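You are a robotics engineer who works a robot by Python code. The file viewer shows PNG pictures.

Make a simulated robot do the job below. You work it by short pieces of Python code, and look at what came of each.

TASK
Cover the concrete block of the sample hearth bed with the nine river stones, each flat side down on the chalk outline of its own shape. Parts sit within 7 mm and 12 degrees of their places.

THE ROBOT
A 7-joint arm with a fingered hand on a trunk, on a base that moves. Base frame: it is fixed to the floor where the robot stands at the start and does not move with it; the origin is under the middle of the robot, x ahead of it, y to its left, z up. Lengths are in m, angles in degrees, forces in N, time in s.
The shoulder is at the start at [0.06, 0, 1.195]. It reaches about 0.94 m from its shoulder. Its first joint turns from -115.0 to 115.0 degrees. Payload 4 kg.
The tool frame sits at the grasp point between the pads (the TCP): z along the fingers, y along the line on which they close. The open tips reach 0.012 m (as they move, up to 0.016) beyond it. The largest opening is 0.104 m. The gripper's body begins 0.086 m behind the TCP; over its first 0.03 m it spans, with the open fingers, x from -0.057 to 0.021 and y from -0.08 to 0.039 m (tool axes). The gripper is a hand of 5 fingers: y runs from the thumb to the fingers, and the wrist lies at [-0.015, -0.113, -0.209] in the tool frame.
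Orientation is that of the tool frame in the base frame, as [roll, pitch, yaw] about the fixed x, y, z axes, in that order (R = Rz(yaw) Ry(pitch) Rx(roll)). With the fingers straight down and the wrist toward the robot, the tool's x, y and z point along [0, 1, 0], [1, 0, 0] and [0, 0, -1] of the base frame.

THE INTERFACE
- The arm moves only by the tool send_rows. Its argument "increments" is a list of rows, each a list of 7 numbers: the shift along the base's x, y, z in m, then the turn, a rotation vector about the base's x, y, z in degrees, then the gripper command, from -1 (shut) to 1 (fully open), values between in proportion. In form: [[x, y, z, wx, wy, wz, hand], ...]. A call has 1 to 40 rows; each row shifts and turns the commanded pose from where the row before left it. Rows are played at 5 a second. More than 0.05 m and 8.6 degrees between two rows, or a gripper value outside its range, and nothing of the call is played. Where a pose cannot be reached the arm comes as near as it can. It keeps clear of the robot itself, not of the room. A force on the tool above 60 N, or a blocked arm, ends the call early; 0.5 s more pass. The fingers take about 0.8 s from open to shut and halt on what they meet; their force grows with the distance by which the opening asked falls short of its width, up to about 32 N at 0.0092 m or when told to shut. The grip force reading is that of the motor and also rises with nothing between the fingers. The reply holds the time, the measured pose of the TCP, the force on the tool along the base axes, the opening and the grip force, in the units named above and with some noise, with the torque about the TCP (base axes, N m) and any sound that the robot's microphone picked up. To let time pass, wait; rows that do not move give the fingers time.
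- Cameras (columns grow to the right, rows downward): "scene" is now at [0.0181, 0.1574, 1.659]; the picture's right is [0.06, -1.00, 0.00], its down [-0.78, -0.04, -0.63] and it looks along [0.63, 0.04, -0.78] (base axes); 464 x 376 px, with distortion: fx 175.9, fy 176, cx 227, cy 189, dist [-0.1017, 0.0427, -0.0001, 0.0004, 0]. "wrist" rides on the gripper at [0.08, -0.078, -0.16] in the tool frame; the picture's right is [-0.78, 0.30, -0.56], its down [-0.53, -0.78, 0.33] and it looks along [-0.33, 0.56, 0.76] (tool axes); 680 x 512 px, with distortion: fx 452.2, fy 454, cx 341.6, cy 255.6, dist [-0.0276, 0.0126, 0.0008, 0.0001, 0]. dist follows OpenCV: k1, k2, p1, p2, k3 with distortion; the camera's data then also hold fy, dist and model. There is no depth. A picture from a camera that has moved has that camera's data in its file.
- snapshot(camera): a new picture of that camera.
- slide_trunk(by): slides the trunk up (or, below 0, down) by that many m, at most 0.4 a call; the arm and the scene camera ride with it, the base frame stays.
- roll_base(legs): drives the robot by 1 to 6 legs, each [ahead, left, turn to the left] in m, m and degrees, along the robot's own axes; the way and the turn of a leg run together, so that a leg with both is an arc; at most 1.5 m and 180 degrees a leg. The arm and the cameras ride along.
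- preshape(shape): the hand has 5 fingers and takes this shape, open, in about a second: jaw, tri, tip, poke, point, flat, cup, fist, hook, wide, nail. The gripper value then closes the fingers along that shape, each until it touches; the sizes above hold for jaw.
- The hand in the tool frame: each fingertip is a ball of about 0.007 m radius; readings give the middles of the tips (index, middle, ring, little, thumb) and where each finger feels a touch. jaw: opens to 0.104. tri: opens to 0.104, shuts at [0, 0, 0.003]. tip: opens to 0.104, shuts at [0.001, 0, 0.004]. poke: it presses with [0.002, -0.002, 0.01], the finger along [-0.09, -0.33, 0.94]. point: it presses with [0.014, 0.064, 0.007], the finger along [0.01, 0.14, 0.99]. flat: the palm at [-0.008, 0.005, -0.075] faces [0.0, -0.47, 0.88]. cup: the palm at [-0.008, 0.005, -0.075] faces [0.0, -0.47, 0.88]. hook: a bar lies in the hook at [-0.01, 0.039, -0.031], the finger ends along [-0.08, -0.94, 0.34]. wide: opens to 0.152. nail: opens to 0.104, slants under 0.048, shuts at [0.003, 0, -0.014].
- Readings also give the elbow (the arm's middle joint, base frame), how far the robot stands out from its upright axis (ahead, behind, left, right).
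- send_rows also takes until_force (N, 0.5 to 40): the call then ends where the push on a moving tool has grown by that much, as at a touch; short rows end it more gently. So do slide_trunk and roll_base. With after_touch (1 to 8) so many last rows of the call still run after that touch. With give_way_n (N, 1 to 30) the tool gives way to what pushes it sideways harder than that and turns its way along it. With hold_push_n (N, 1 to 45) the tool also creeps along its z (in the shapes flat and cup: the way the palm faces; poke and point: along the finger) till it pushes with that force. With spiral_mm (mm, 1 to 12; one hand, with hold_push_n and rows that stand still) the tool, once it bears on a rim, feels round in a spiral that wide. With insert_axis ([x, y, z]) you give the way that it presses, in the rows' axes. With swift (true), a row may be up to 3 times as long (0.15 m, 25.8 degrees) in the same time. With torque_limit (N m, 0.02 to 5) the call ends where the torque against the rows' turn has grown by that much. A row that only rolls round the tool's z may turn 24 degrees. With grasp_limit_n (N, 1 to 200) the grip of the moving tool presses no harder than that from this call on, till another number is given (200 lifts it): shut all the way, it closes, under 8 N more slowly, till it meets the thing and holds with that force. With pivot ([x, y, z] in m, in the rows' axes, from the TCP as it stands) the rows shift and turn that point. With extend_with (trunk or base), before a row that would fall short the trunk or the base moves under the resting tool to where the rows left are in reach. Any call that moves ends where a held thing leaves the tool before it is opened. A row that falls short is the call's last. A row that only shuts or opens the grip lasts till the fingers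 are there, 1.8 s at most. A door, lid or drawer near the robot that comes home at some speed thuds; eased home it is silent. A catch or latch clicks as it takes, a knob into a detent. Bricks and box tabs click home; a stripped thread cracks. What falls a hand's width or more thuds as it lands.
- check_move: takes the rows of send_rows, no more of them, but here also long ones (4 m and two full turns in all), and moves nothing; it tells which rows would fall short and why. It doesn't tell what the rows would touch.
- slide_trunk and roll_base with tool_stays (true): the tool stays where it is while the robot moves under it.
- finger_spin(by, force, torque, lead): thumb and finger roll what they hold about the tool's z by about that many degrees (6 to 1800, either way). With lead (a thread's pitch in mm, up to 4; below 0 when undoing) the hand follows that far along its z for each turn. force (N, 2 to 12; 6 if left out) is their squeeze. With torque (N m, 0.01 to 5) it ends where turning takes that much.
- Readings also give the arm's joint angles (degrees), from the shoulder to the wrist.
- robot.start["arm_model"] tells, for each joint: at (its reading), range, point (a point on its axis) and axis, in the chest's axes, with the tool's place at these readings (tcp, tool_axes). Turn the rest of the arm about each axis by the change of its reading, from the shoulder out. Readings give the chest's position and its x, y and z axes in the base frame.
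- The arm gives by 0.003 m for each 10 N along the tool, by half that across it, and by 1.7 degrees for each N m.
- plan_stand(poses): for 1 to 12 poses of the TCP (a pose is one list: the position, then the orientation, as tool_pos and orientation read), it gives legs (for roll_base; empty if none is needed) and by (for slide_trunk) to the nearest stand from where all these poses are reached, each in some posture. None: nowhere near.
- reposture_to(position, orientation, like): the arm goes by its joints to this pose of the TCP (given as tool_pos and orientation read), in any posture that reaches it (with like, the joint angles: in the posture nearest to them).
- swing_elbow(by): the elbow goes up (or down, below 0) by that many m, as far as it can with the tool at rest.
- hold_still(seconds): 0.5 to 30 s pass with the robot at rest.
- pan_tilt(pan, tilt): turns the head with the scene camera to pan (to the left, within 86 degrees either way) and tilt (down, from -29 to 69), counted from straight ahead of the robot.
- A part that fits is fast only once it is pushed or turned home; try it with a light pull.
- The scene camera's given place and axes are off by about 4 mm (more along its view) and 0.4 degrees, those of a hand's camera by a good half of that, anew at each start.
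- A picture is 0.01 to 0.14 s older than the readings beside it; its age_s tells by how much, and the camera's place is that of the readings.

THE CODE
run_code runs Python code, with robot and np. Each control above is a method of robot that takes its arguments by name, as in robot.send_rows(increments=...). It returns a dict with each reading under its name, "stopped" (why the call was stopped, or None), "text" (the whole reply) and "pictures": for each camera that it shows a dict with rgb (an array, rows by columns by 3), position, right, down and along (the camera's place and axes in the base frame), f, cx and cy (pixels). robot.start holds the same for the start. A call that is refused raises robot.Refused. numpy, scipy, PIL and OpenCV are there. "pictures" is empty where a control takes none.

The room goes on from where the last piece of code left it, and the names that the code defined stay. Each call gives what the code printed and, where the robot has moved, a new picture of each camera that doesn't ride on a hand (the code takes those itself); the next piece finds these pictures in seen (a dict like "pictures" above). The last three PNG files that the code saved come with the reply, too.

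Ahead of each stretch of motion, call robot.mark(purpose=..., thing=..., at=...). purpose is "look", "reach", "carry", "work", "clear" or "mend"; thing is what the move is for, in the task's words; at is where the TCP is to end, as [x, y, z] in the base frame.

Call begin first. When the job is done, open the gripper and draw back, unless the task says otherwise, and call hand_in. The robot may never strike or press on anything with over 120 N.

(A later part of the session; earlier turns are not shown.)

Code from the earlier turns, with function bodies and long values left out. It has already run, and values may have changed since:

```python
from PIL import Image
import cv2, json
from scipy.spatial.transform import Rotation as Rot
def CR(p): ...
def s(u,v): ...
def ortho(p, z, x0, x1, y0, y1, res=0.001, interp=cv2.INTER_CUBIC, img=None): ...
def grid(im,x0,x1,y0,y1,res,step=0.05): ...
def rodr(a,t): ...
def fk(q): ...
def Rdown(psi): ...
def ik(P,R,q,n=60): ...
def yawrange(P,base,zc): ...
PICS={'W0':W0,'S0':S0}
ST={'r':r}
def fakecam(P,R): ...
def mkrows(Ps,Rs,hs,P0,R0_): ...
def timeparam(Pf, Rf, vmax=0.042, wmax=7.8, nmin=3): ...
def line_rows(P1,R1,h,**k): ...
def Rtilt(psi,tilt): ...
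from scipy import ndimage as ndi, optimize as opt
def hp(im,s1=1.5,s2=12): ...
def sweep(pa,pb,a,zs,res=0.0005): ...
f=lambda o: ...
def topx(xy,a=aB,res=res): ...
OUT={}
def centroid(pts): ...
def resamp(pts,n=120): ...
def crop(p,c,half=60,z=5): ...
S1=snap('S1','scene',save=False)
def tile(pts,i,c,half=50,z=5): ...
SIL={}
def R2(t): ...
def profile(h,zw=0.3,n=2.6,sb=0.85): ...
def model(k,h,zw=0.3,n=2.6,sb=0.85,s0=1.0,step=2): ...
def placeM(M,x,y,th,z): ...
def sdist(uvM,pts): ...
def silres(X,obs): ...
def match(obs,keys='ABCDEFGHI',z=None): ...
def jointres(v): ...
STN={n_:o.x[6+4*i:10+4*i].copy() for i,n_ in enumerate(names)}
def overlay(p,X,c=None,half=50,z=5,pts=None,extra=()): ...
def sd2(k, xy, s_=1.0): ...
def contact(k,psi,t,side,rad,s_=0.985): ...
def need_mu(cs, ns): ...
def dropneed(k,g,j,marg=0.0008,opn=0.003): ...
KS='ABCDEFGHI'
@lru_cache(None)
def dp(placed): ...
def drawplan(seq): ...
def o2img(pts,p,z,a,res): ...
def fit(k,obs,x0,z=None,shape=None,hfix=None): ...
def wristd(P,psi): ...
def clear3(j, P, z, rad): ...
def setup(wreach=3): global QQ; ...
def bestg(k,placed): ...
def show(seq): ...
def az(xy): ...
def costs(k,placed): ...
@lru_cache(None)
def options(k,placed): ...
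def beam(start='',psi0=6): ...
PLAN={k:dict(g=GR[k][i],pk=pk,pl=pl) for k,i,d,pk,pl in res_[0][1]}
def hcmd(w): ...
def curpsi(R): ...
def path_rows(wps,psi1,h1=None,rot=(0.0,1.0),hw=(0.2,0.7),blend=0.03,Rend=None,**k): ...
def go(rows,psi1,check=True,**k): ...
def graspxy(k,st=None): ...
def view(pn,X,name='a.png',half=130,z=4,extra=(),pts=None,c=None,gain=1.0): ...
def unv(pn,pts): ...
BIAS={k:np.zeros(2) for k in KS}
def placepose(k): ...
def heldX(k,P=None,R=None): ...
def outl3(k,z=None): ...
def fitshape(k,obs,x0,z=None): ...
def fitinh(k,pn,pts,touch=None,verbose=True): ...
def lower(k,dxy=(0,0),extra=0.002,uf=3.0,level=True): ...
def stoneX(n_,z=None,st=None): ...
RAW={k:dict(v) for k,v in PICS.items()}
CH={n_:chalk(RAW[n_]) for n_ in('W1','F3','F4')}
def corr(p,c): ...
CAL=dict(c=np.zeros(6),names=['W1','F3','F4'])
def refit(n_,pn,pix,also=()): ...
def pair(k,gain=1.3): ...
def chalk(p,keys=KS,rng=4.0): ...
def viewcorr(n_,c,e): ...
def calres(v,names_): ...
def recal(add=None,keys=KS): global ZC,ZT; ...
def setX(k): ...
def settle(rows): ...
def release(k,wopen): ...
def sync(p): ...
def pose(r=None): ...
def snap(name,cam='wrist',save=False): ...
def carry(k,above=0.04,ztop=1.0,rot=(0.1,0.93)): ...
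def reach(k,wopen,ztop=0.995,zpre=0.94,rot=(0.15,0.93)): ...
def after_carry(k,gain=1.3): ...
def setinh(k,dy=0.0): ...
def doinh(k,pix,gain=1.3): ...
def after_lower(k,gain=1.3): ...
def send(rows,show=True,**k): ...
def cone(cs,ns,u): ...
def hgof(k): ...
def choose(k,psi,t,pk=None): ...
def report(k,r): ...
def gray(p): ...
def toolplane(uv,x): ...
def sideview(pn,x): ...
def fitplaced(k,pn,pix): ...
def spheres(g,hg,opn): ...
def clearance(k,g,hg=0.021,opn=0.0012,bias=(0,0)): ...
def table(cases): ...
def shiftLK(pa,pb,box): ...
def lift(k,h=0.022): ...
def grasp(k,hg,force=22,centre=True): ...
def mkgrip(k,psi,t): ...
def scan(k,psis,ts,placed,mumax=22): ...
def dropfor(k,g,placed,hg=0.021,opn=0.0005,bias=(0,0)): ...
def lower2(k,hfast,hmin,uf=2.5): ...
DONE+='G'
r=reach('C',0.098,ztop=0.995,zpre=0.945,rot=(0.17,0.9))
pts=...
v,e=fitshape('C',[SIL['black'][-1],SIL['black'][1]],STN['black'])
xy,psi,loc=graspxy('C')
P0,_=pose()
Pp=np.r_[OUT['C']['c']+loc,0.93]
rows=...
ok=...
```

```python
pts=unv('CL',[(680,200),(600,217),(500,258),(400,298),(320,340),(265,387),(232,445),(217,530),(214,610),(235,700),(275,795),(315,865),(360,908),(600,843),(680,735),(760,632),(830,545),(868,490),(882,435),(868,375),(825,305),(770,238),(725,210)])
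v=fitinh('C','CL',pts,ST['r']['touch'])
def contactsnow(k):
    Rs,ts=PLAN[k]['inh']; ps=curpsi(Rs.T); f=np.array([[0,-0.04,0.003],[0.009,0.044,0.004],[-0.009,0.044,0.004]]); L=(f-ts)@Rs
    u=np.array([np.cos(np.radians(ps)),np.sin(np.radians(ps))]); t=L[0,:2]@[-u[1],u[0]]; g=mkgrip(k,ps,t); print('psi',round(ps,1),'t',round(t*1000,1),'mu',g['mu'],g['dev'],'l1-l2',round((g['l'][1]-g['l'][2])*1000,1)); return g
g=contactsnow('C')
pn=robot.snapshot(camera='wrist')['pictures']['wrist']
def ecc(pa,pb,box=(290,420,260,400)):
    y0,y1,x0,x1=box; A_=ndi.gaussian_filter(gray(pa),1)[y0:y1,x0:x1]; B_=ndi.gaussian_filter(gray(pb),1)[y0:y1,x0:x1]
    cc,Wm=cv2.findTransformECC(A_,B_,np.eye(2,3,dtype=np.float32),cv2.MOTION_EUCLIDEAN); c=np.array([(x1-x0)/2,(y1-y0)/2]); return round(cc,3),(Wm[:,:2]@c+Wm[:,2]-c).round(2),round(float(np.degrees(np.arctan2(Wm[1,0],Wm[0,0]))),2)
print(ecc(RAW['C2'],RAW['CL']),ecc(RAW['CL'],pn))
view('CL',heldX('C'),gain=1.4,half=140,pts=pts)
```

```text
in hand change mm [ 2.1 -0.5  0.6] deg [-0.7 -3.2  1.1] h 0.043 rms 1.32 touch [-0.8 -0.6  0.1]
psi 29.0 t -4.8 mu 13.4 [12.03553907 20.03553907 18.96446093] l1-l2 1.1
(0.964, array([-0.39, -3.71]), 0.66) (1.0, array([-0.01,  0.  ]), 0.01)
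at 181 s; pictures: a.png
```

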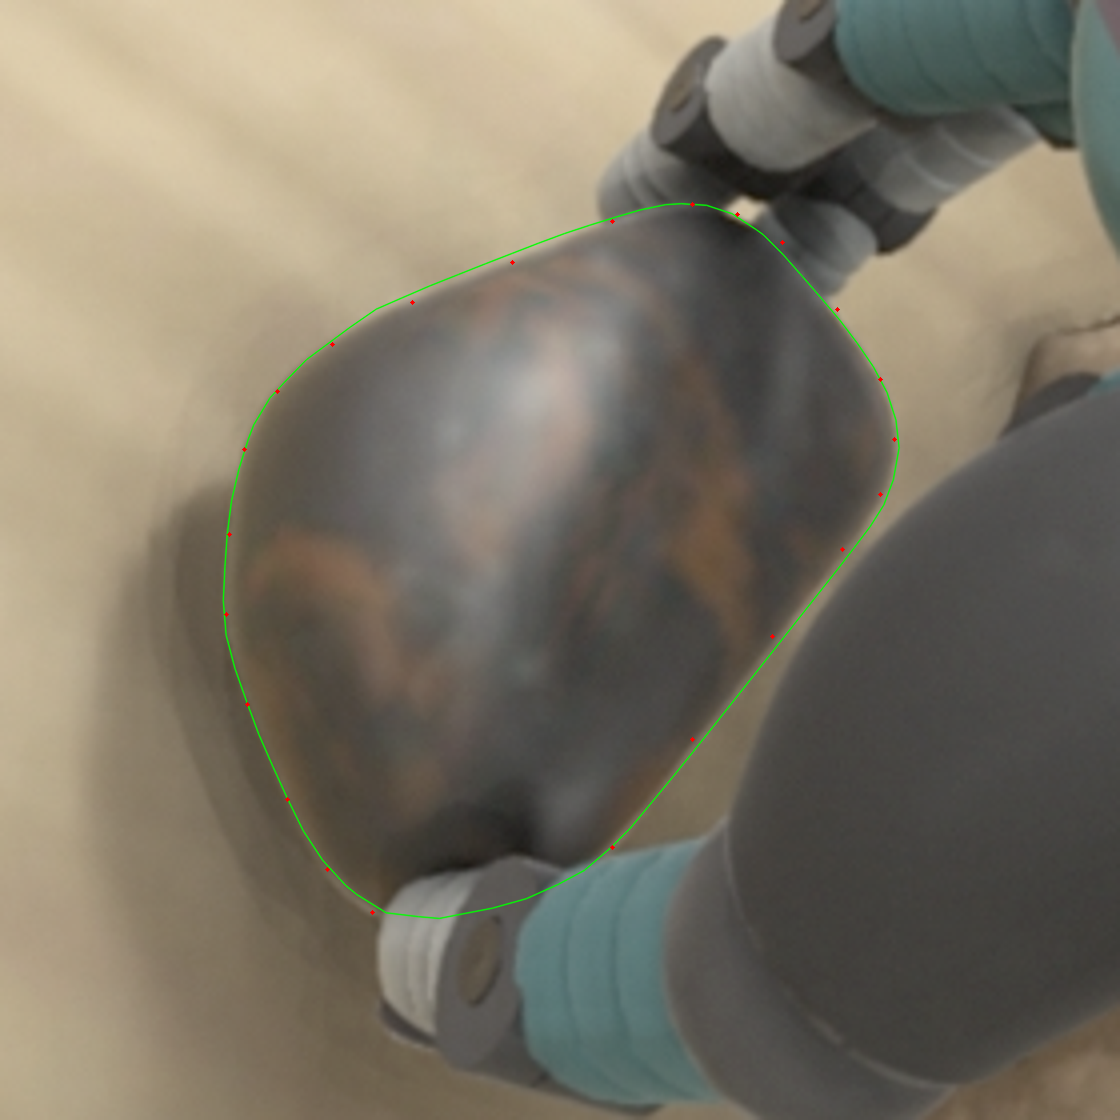

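```python
PLAN['C']['inh0']=PLAN['C']['inh']
Rs,ts=PLAN['C']['inh']
r=carry('C',above=0.045,ztop=0.992,rot=(0.02,0.6))
if r and r['stopped'] is None:
    report('C',r); snap('C3'); print(ecc(RAW['CL'],RAW['C3']))
    view('C3',heldX('C'),extra=[outl3('C')]+[setX(k) for k in 'BFEG'],half=200,z=3,gain=1.2,c=(270,310))
```

```text
30
{'clock': 187.1, 'stopped': None, 'tool_pos': [0.7271, 0.1948, 0.9727], 'orientation': [-179.9, -0.4, 119.1], 'ft_force': [0.5, 0.1, -2.5], 'grip_width': 0.066, 'grasp_force': 25.7, 'joint angles': [33.9, 41.4, 25.3, 106.8, 50.9, 9.5, -90.0]} meas-pred [-0.1  0.2 -0.1]
tips [[0.0093, 0.0446, 0.0036], [-0.0087, 0.044, 0.0043], [0.001, -0.0409, 0.0031]] touch [[0.007, 0.0408, 0.0042], [-0.0071, 0.0407, 0.0032], [0.0014, -0.0376, 0.004]]  (h -31, v 7) (h 25, v -16) (h 6, v 15)
(0.506, array([-0.84, -1.76]), -1.49)
at 187 s; pictures: scene, a.png
```

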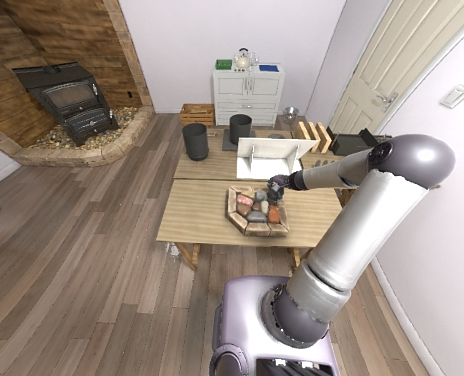

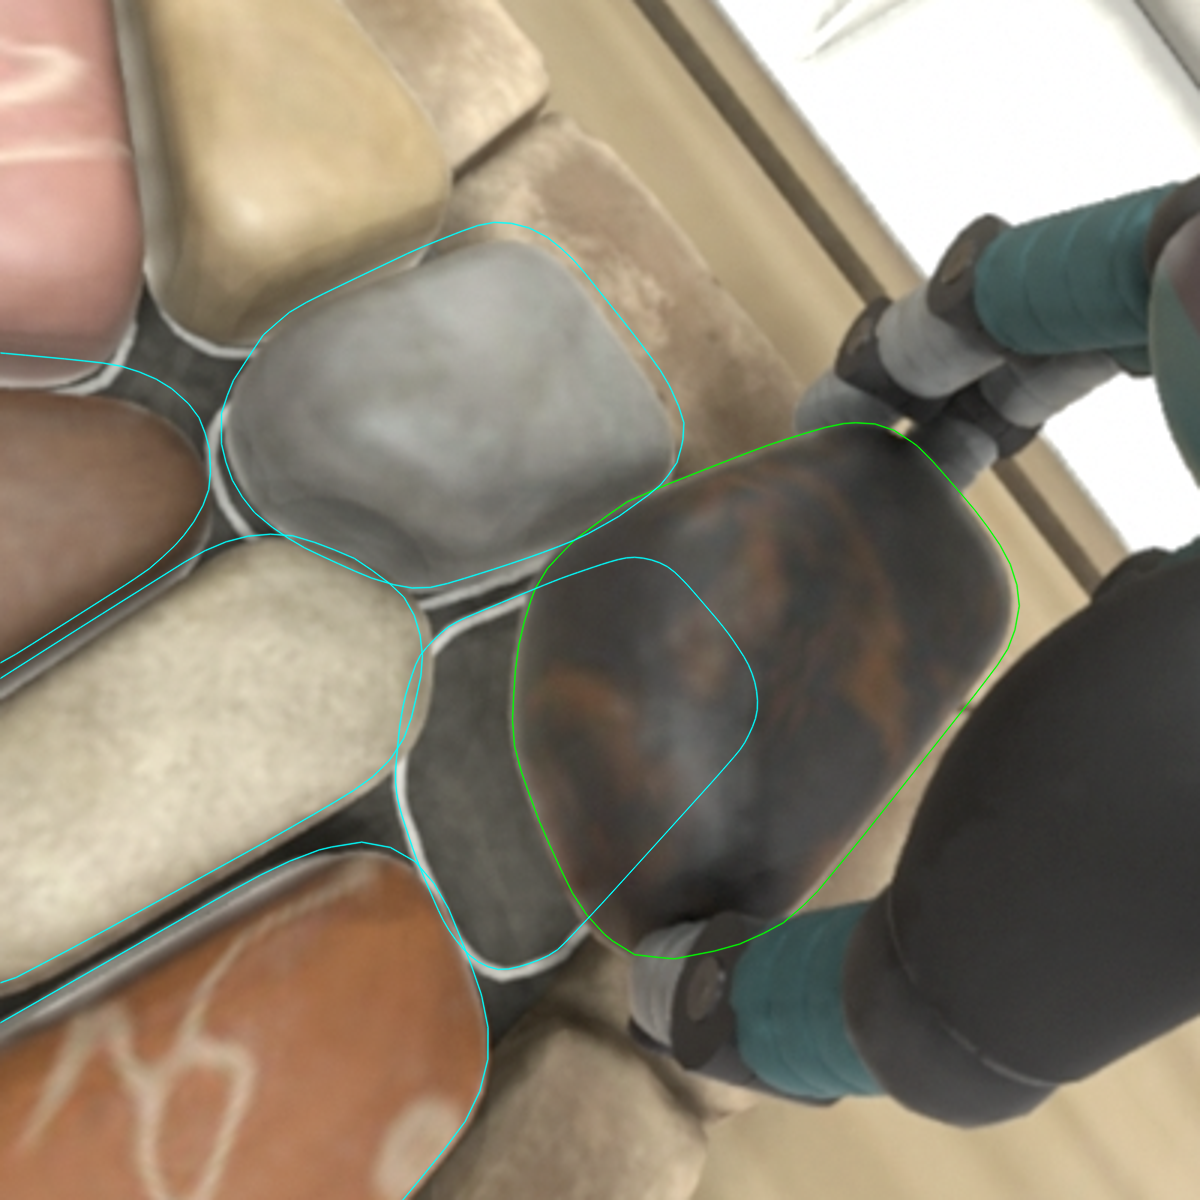

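```python
CH['C3']=chalk(PICS['C3'],'CB',4); print(len(CH['C3']))
if len(CH['C3'])>=12: CAL['names'].append('C3'); recal()
pts=unv('C3',[(860,423),(800,436),(720,466),(640,497),(580,535),(540,577),(520,630),(513,700),(518,770),(545,845),(580,910),(615,950),(795,908),(860,830),(930,742),(985,675),(1012,625),(1012,580),(990,530),(950,478),(905,438)])
v=fitinh('C','C3',pts,ST['r']['touch']); STN['black'][3]=v[6]
BIAS['C']=np.array([0.0,-0.0002])
P,R,psi=placepose('C'); print(P,Rot.from_matrix(R).as_euler('xyz',degrees=True).round(1),round(psi,1),'now',pose()[0])
view('C3',heldX('C'),'c.png',extra=[outl3('C')]+[setX(k) for k in 'BFEG'],half=200,z=3,gain=1.2,c=(270,310),pts=pts)
if np.linalg.norm((P-pose()[0])[:2])<0.005 and np.abs(v[3:6]).max()<4:
    r=lower('C',level=True,extra=0.002,uf=4.0); print('base over concrete',round((pose()[0][2]-P[2])*1000,1)); report('C',r); snap('C4')
    view('C4',setX('C'),extra=[outl3('C')]+[setX(k) for k in 'BFG'],half=200,z=3,gain=1.2,c=(270,310))
```

```text
26
cal C3 26 0.13 [-0.75  0.64  0.95] [-0.23  0.01 -0.  ] 0.9031 view err [-0.22  0.66  0.05] [0.02 0.01 0.02] map shift [ 0.01 -0.02]
in hand change mm [ 1.2 -0.2  0.3] deg [-0.3 -1.2  0.2] h 0.0433 rms 0.7 touch [-1.   0.5  0.3]
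[0.72804258 0.19455447 0.92765269] [-179.    -4.4  119.2] 29.2 now [0.72725279 0.19587953 0.9725382 ]
target [0.728  0.1946 0.9277] 29.2 10
{'clock': 190.1, 'stopped': "stopped in row 10: the force on the tool changed by as much as was asked; the commanded pose now lies on the row's line, as far along as the tool got", 'tool_pos': [0.7289, 0.1923, 0.9311], 'orientation': [-178.9, -4.4, 119.1], 'ft_force': [0.2, 1.5, -3.3], 'grip_width': 0.0656, 'grasp_force': 25.7, 'joint angles': [35.9, 49.3, 26.4, 103.2, 50.0, 10.0, -91.7]} meas-pred [ 0.9 -1.1  5.3]
base over concrete 3.3
tips [[0.0094, 0.0441, 0.0039], [-0.0087, 0.044, 0.0043], [0.0005, -0.0422, 0.0034]] touch [[0.0075, 0.0404, 0.0037], [-0.0075, 0.0399, 0.0037], [0.001, -0.0363, 0.0036]]  (h -27, v -2) (h 16, v -7) (h 4, v 1)
at 190 s; pictures: scene, c.png, a.png
```

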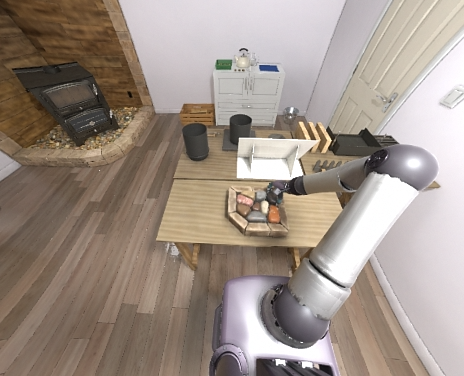

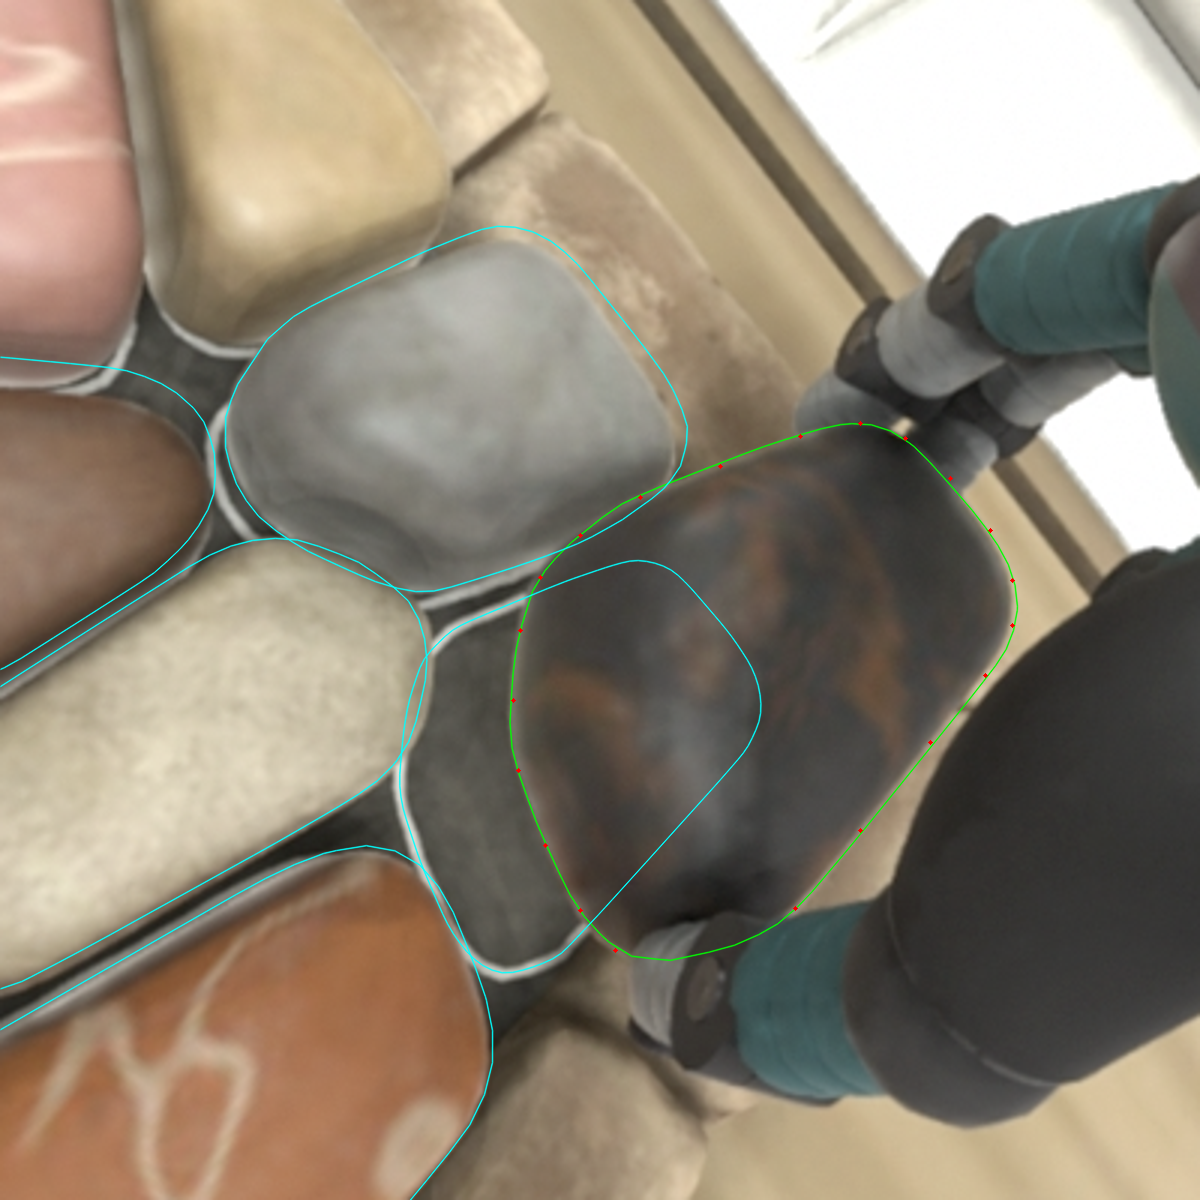

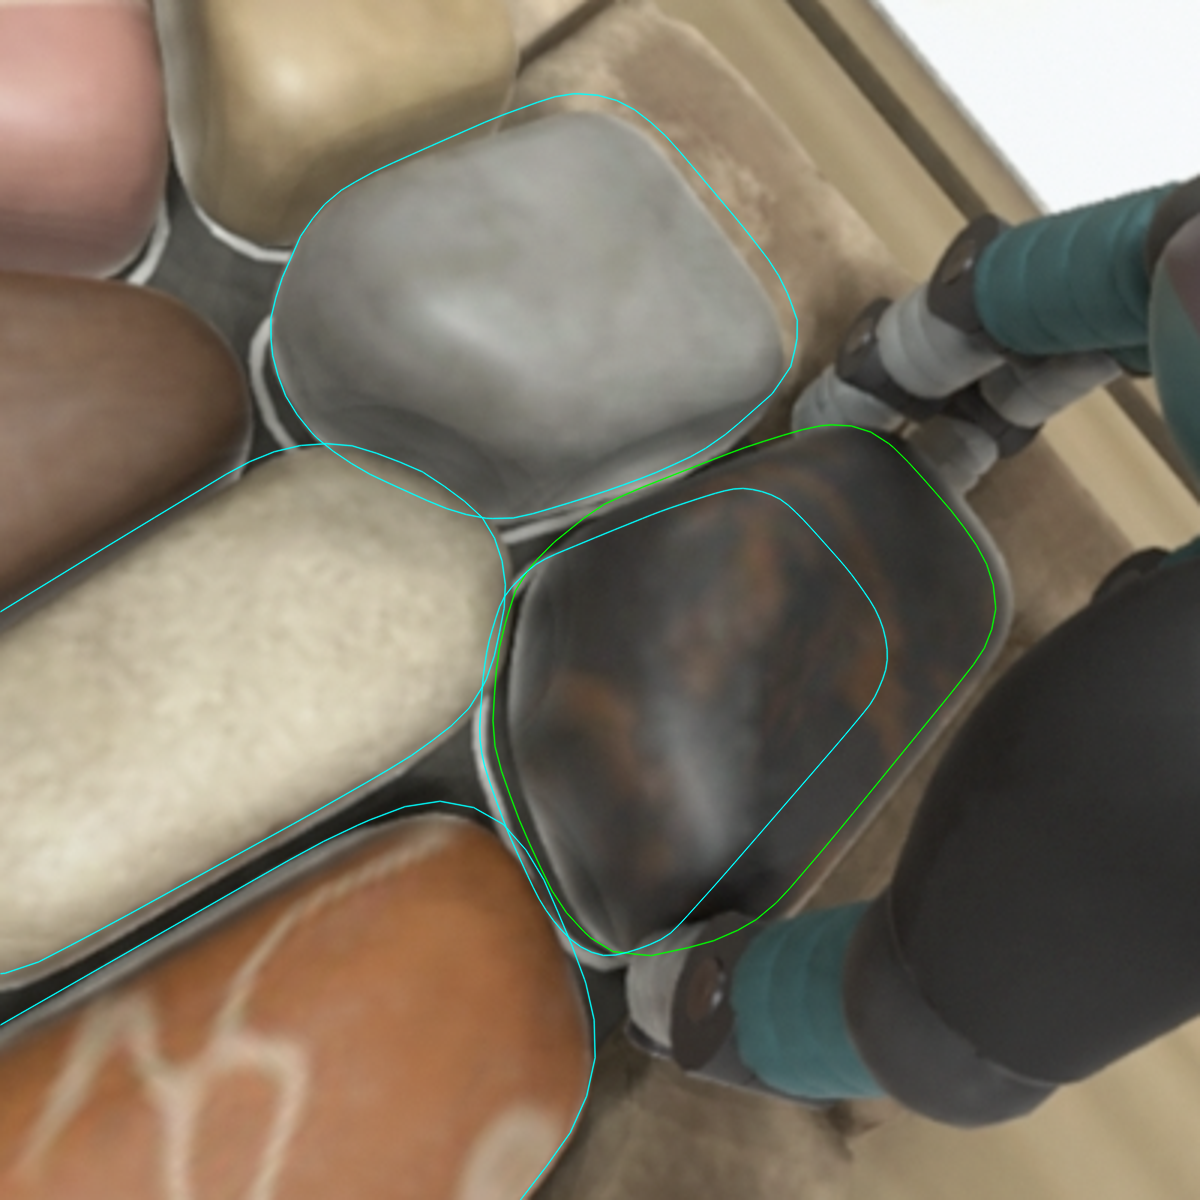

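```python
r=release('C',0.084); DONE+='C'
P0,_=pose(); R1=Rtilt(6,22); P1=np.array([0.6755,0.2205,1.0776])
robot.mark(purpose="clear",thing="river stones on the hearth bed",at=P1.tolist())
rows,_=path_rows([[P0[0],P0[1],0.995],P1],6,1.0,rot=(0.35,1.0),hw=(0.4,0.8),blend=0.02,Rend=R1)
r=go(settle(rows),6); p=snap('Z')
view('C5',setX('C'),'c.png',extra=[outl3('C')]+[setX(k) for k in 'BFG'],half=200,z=2,gain=1.2,c=(270,310))
im=crop(PICS['Z'],(190,270),190,4); Image.fromarray((255*(im/255.)**0.8).astype(np.uint8)).save('b.png')
view('Z',setX('E'),'a.png',extra=[setX(k) for k in KS if k!='E'],half=190,z=4,gain=1.25,c=(190,270))
```

```text
{'clock': 191.7, 'stopped': None, 'tool_pos': [0.7292, 0.1935, 0.9306], 'orientation': [-179.1, -4.4, 119.1], 'ft_force': [-0.4, 0.3, 0.7], 'grip_width': 0.0887, 'grasp_force': 0.0, 'joint angles': [36.3, 49.5, 26.9, 103.3, 50.0, 9.8, -92.0]} meas-pred [0.6 0.1 0.1]
[[0.0089, 0.0496, 0.0033], [-0.0086, 0.0575, 0.0045], [0.0, -0.0511, 0.0031]] [None, [-0.0121, 0.0589, 0.0118], None, None, None]
{'clock': 193.8, 'stopped': None, 'tool_pos': [0.6769, 0.2226, 1.0771], 'orientation': [-157.8, 0.0, 95.7], 'ft_force': [0.0, 0.1, -0.7], 'grip_width': 0.1024, 'grasp_force': 0.0, 'joint angles': [-15.4, 26.0, -23.6, 100.8, 17.2, 41.5, -15.9]} meas-pred [ 1.5  2.  -0.4]
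at 194 s; pictures: scene, c.png, b.png, a.png
```

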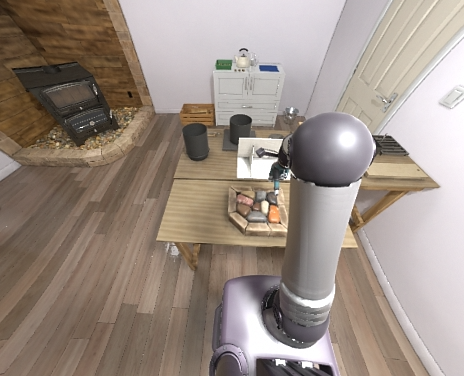

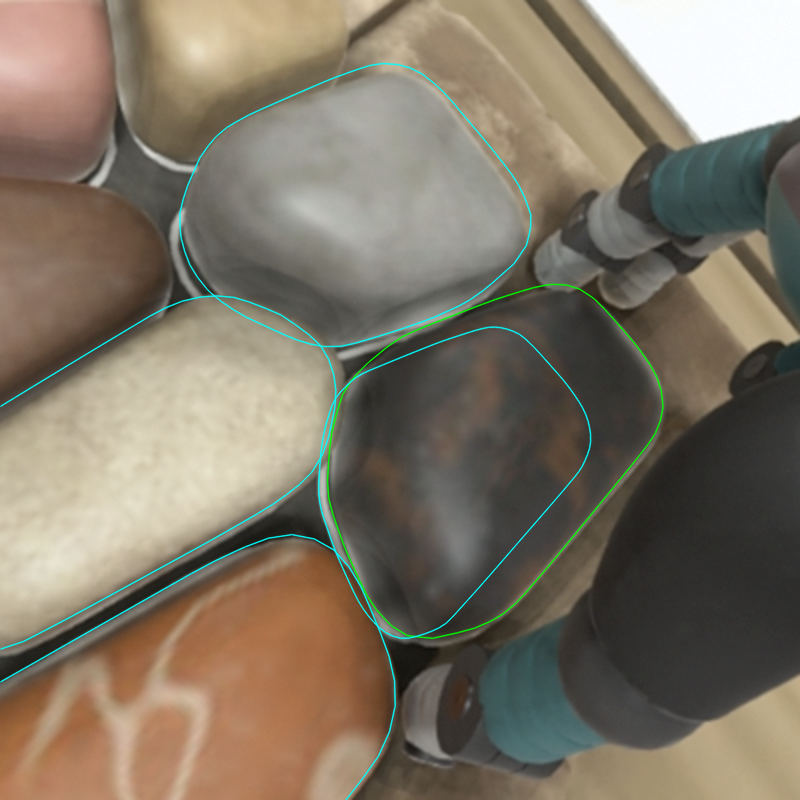

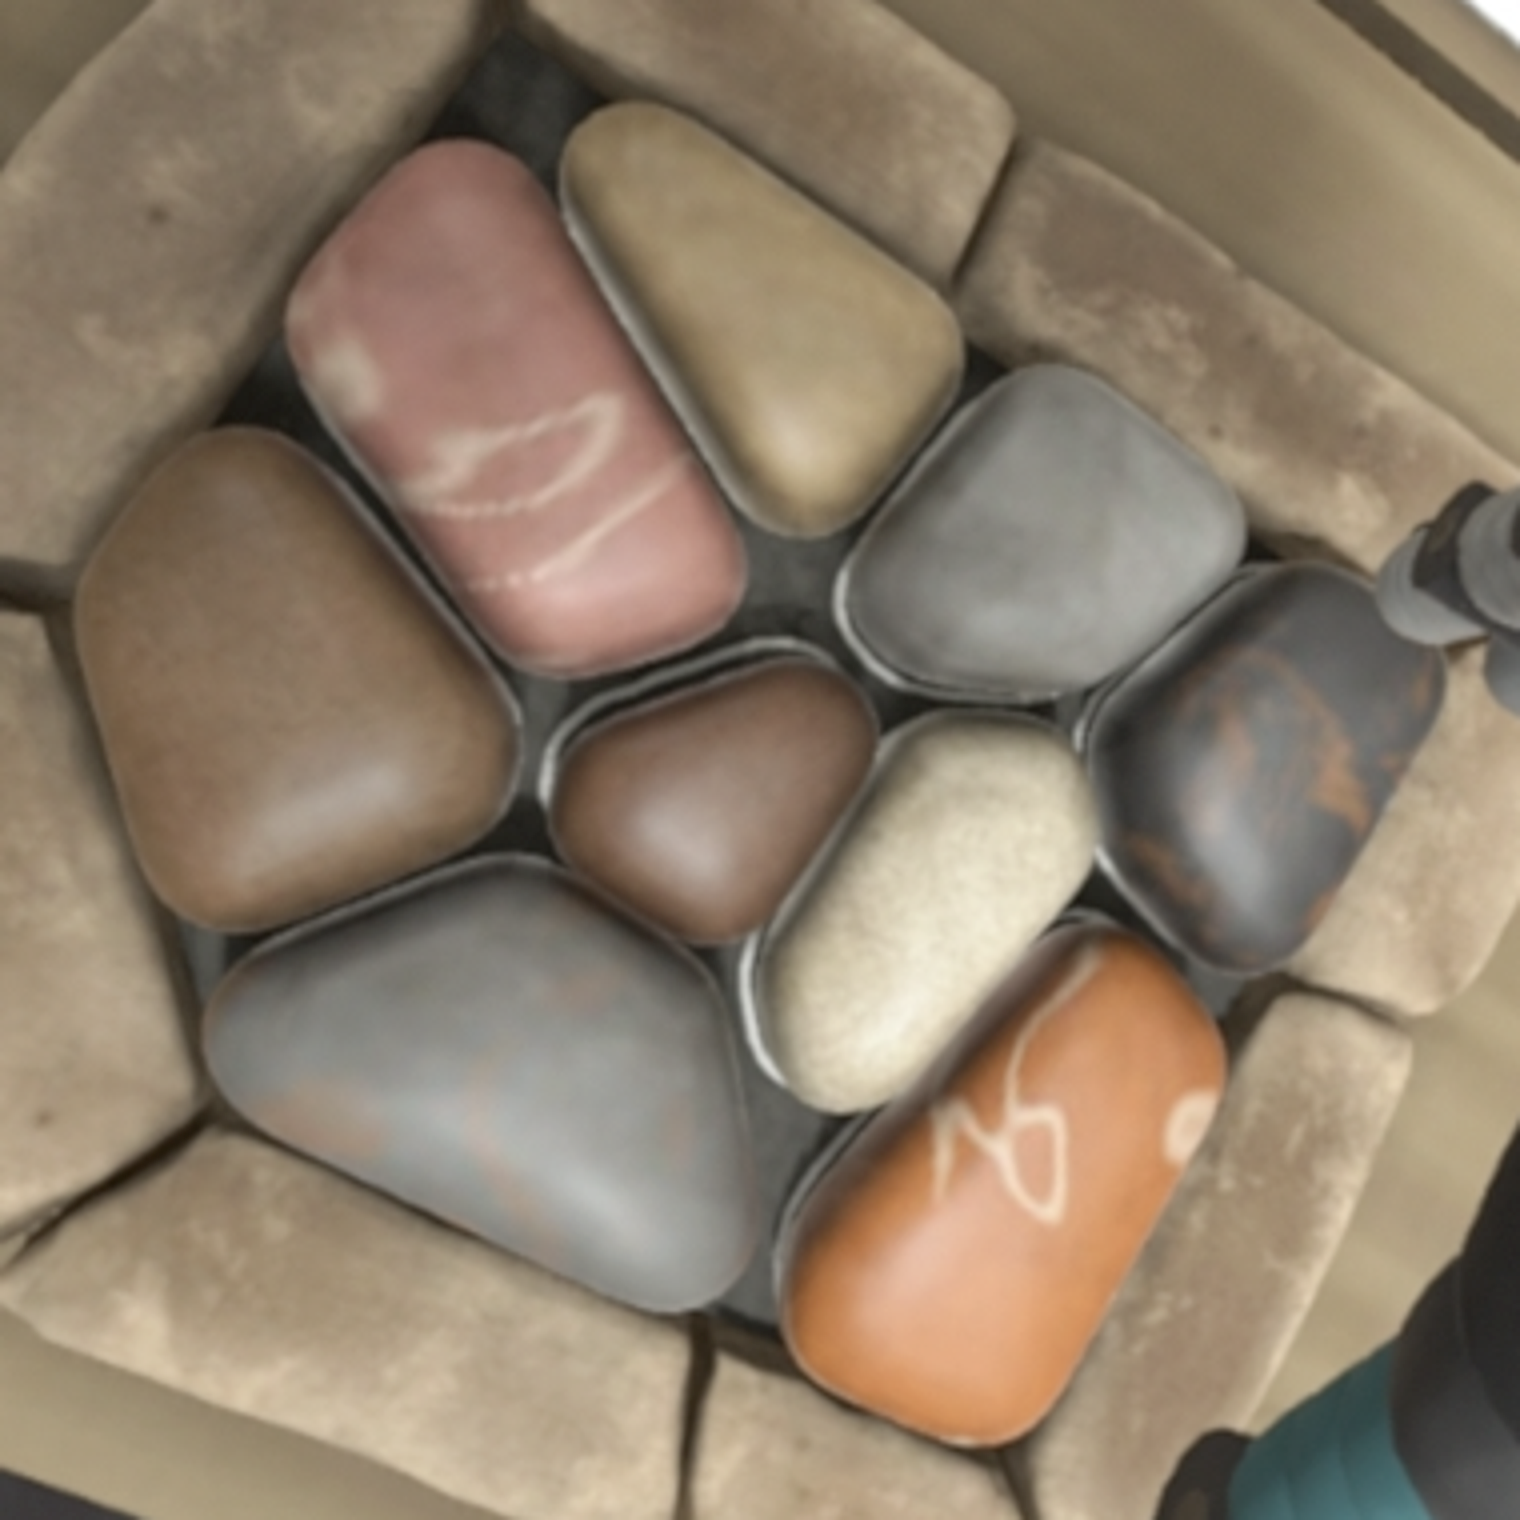

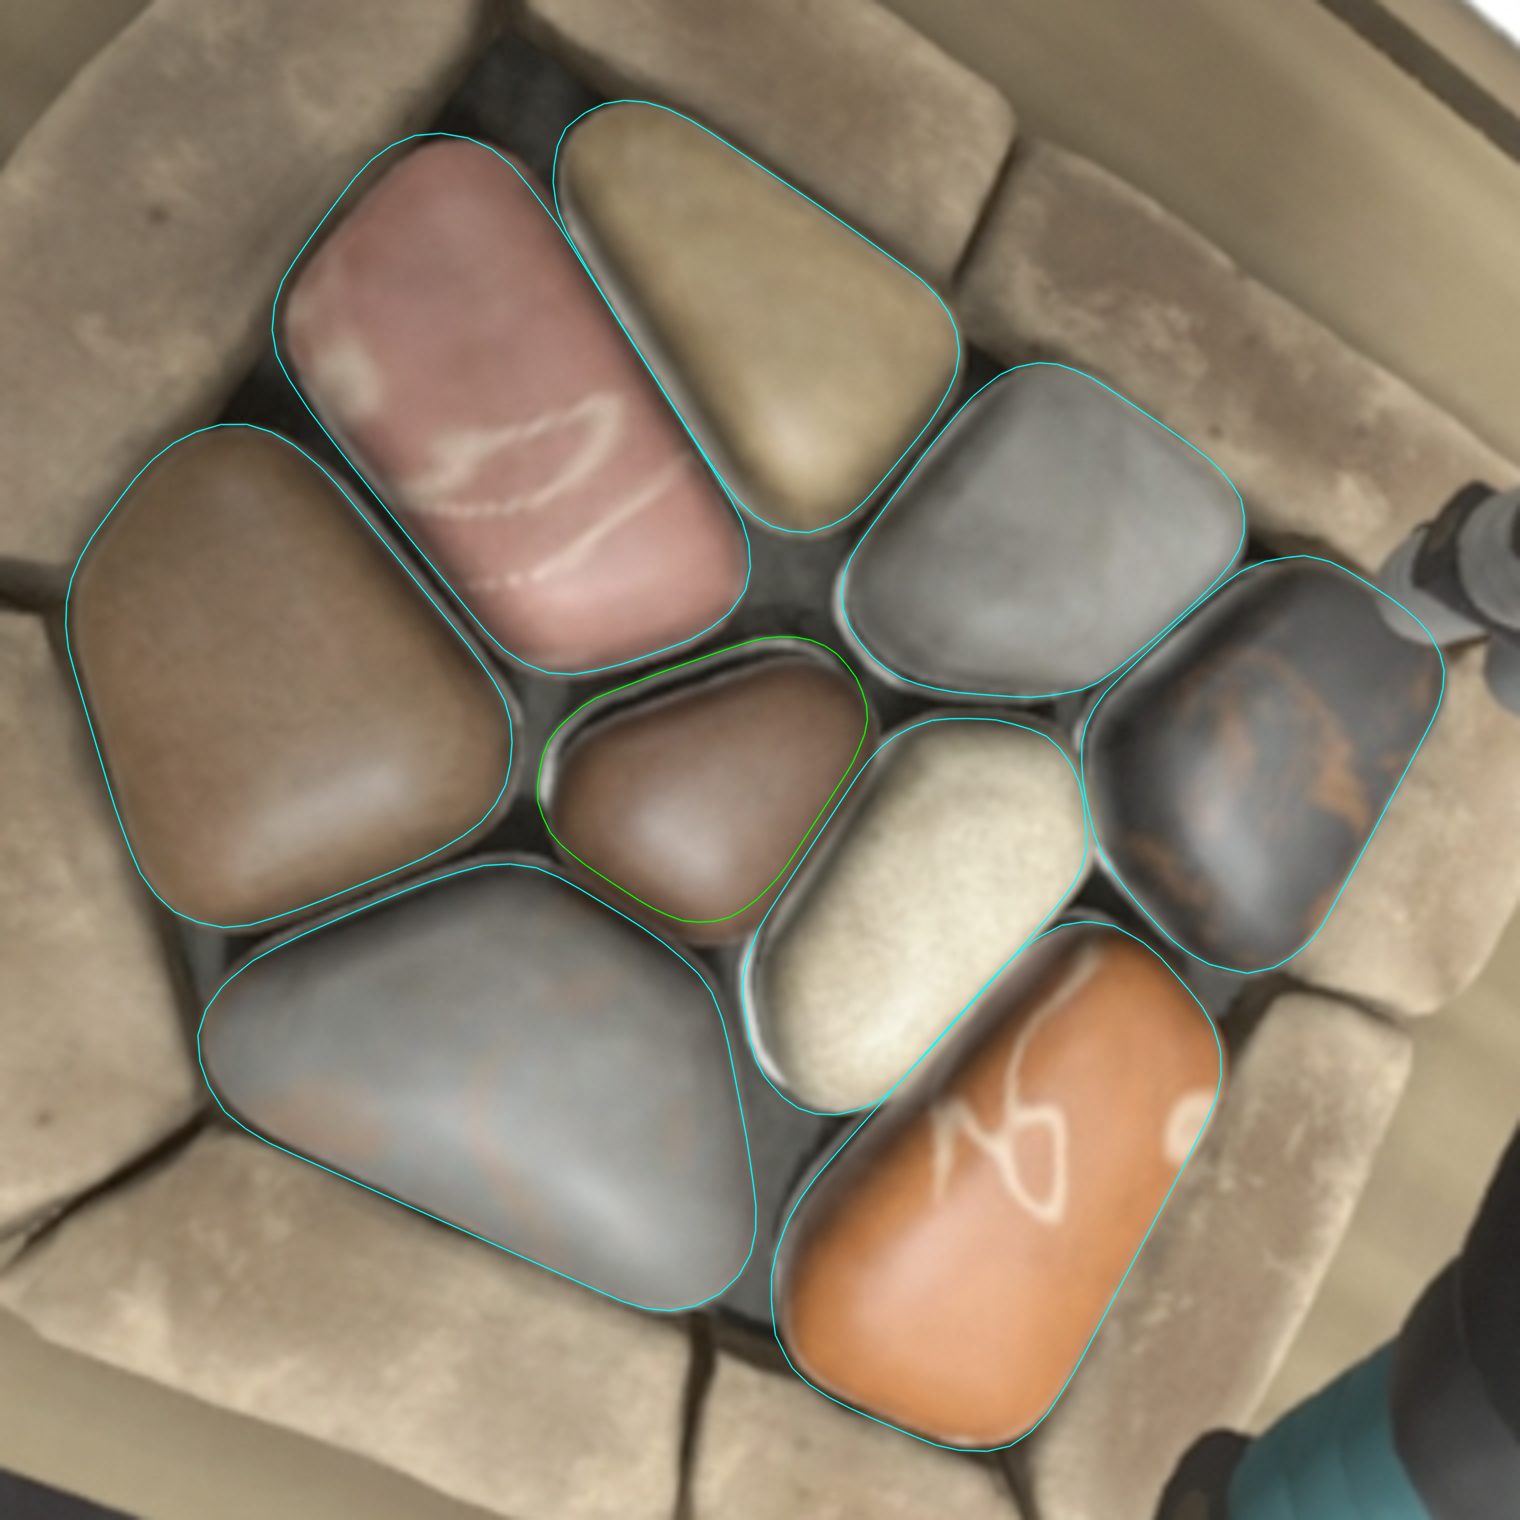

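```python
# register on the rim against the first top view
offs=[]
for a in [(0.765,0.795,0.22,0.40),(0.64,0.76,0.392,0.418),(0.55,0.578,0.18,0.30),(0.60,0.72,0.135,0.158)]:
    A=hp(ortho(PICS['Z'],0.917,*a,res=0.00025),3,24);B=hp(ortho(PICS['W2'],0.917,*a,res=0.00025),3,24)
    m=16;c=cv2.matchTemplate(A,B[m:-m,m:-m],cv2.TM_CCOEFF_NORMED); i=np.unravel_index(c.argmax(),c.shape); offs.append([-(i[0]-m)*.00025,-(i[1]-m)*.00025]); print(round(float(c.max()),2),offs[-1])
PICS['Z']['position']=PICS['Z']['position']-np.r_[np.median(offs,0),0]
ZS=dict(
E=[(790,657),(835,672),(868,705),(878,740),(850,800),(810,860),(770,915),(725,944),(680,938),(620,903),(570,862),(550,815),(560,770),(595,735),(670,697),(740,667)],
D=[(460,140),(505,155),(550,220),(620,335),(690,450),(735,525),(746,575),(730,620),(680,648),(600,675),(550,678),(505,650),(440,570),(360,460),(300,375),(286,325),(310,270),(365,200),(410,157)],
A=[(635,102),(690,118),(780,180),(870,245),(940,298),(963,350),(945,410),(895,478),(850,522),(805,537),(760,520),(715,460),(640,345),(580,245),(562,185),(578,128)],
B=[(1050,364),(1100,385),(1170,432),(1225,475),(1245,520),(1228,570),(1170,620),(1100,680),(1050,695),(970,692),(905,678),(860,640),(846,595),(865,545),(920,465),(975,400)],
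C=[(1300,562),(1360,575),(1445,680),(1425,745),(1375,835),(1325,920),(1285,962),(1245,973),(1195,955),(1140,895),(1100,840),(1087,770),(1100,720),(1160,655),(1235,585)],
F=[(970,712),(1035,720),(1080,760),(1098,820),(1085,870),(1030,945),(960,1020),(895,1090),(845,1113),(800,1098),(768,1050),(757,985),(775,920),(830,835),(880,760),(920,722)],
G=[(1100,922),(1150,945),(1200,1000),(1226,1055),(1215,1125),(1160,1230),(1100,1335),(1045,1420),(990,1447),(935,1438),(860,1405),(805,1365),(782,1310),(788,1245),(825,1180),(900,1090),(980,1005),(1050,940)],
H=[(235,425),(290,440),(350,500),(430,600),(495,680),(521,735),(512,790),(470,838),(380,880),(290,922),(235,933),(180,912),(140,865),(105,750),(76,640),(85,580),(130,510),(180,452)],
I=[(510,862),(560,873),(640,922),(700,968),(728,1025),(745,1130),(756,1220),(742,1275),(700,1308),(650,1310),(560,1272),(420,1208),(290,1148),(230,1108),(205,1050),(220,995),(270,955),(370,905),(450,872)])
for k,pix in ZS.items(): fitplaced(k,'Z',pix)
view('Z',setX('E'),'a.png',extra=[outl3(k) for k in KS],half=190,z=3,gain=1.25,c=(190,270))
S2=snap('S2','scene')
Image.fromarray(np.hstack([np.array(Image.fromarray(q['rgb']).crop((150,100,380,260)).resize((805,560),Image.BICUBIC)) for q in (S1,S2)])).save('b.png')
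```

```text
0.98 [np.float64(0.001), np.float64(-0.0005)]
1.0 [np.float64(0.0005), np.float64(-0.0005)]
0.99 [np.float64(0.00025), np.float64(-0.001)]
0.99 [np.float64(0.001), np.float64(-0.00125)]
E off mm [-2.7 -3.1] deg 0.8 rms 0.64
D off mm [-1.  -0.9] deg -2.4 rms 1.46
A off mm [-1.8 -0.6] deg -0.9 rms 0.36
B off mm [0.3 0.7] deg 0.3 rms 0.55
C off mm [-0.3 -0.5] deg -1.3 rms 0.82
F off mm [ 1.2 -0.4] deg 0.3 rms 0.56
G off mm [-1.1 -1. ] deg -0.5 rms 0.56
H off mm [-0.7 -0.7] deg -0.2 rms 0.7
I off mm [-0.2  0.2] deg -0.6 rms 0.45
at 194 s; pictures: a.png, b.png
```

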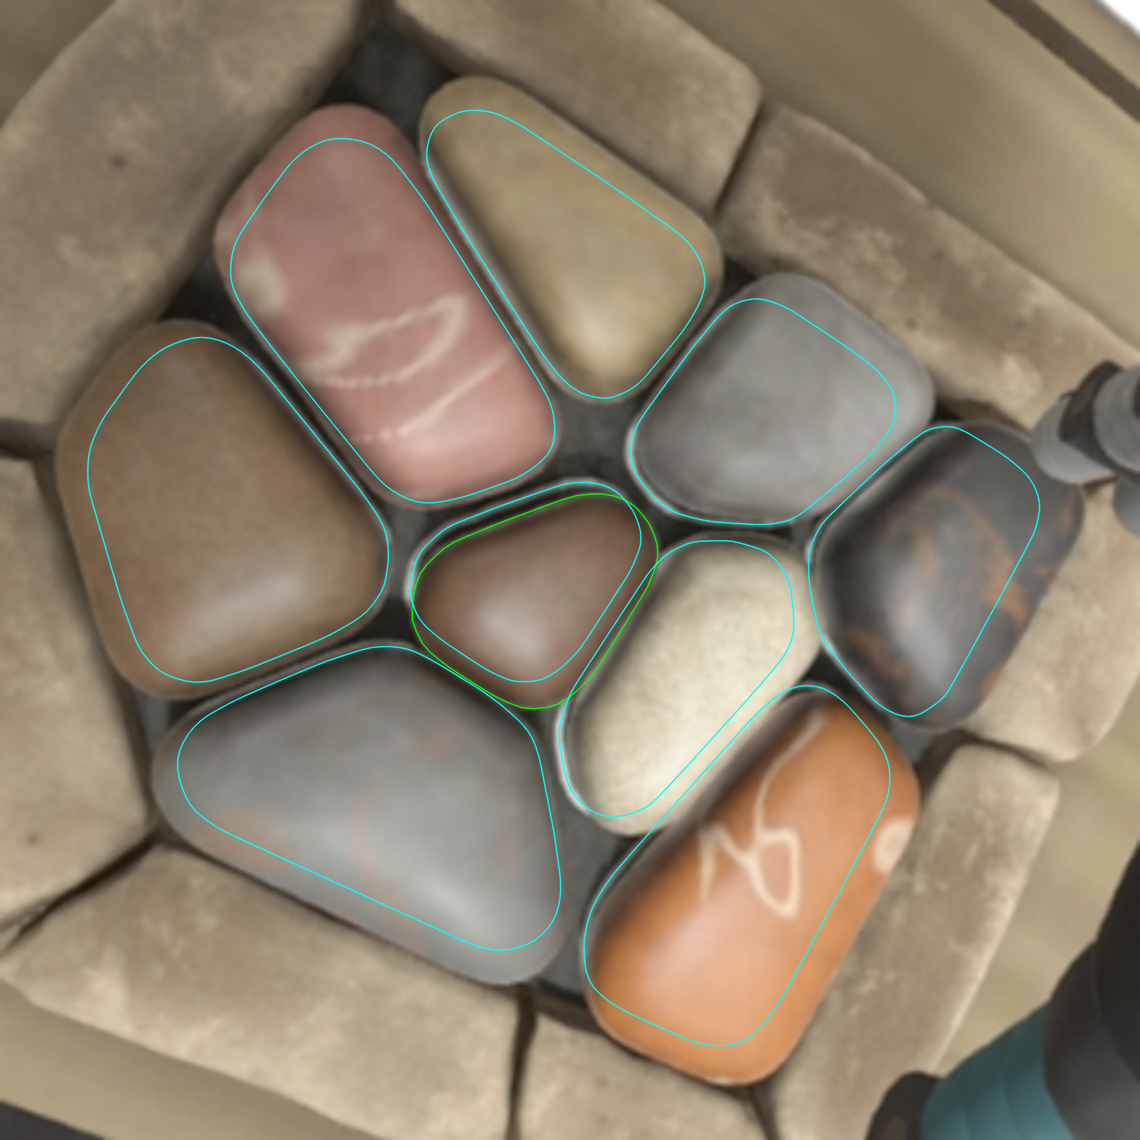

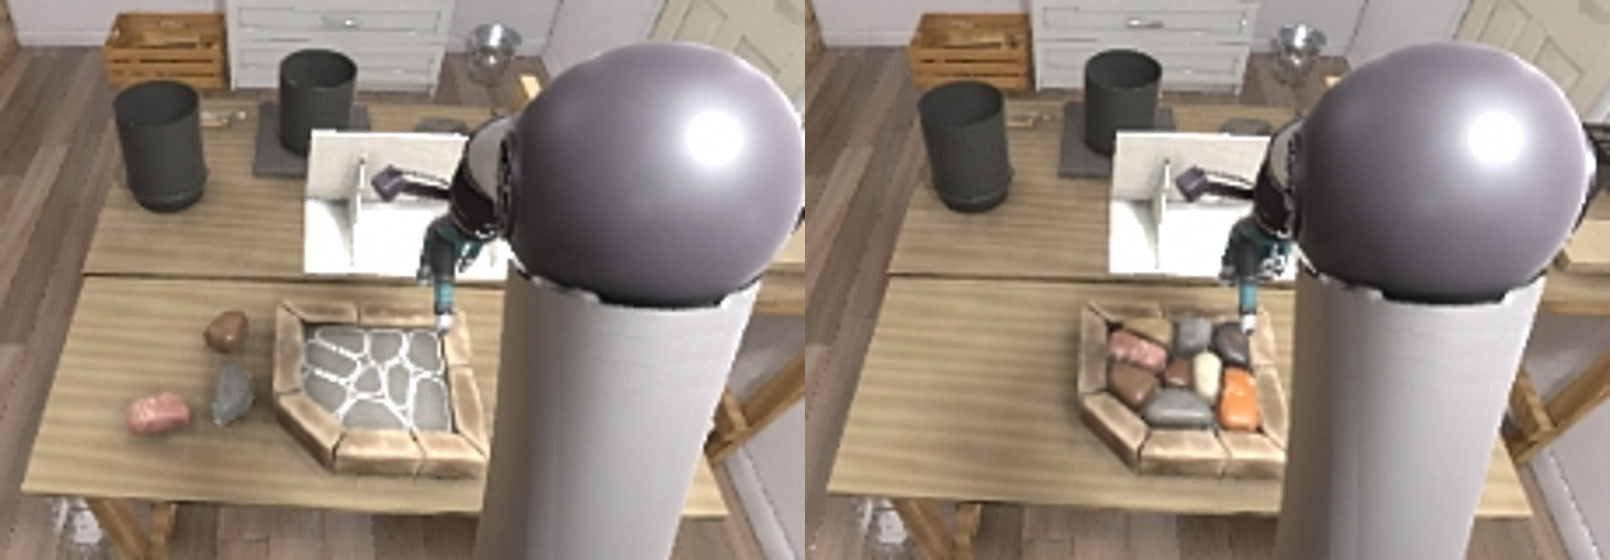

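```python
view('G5',setX('E'),'a.png',extra=[setX(k) for k in 'FI'],half=130,z=4,gain=1.2,c=(190,190))
view('C3',setX('E'),'b.png',extra=[setX(k) for k in 'FBDA'],half=130,z=4,gain=1.2,c=(130,260))
```

```text
at 194 s; pictures: a.png, b.png
```

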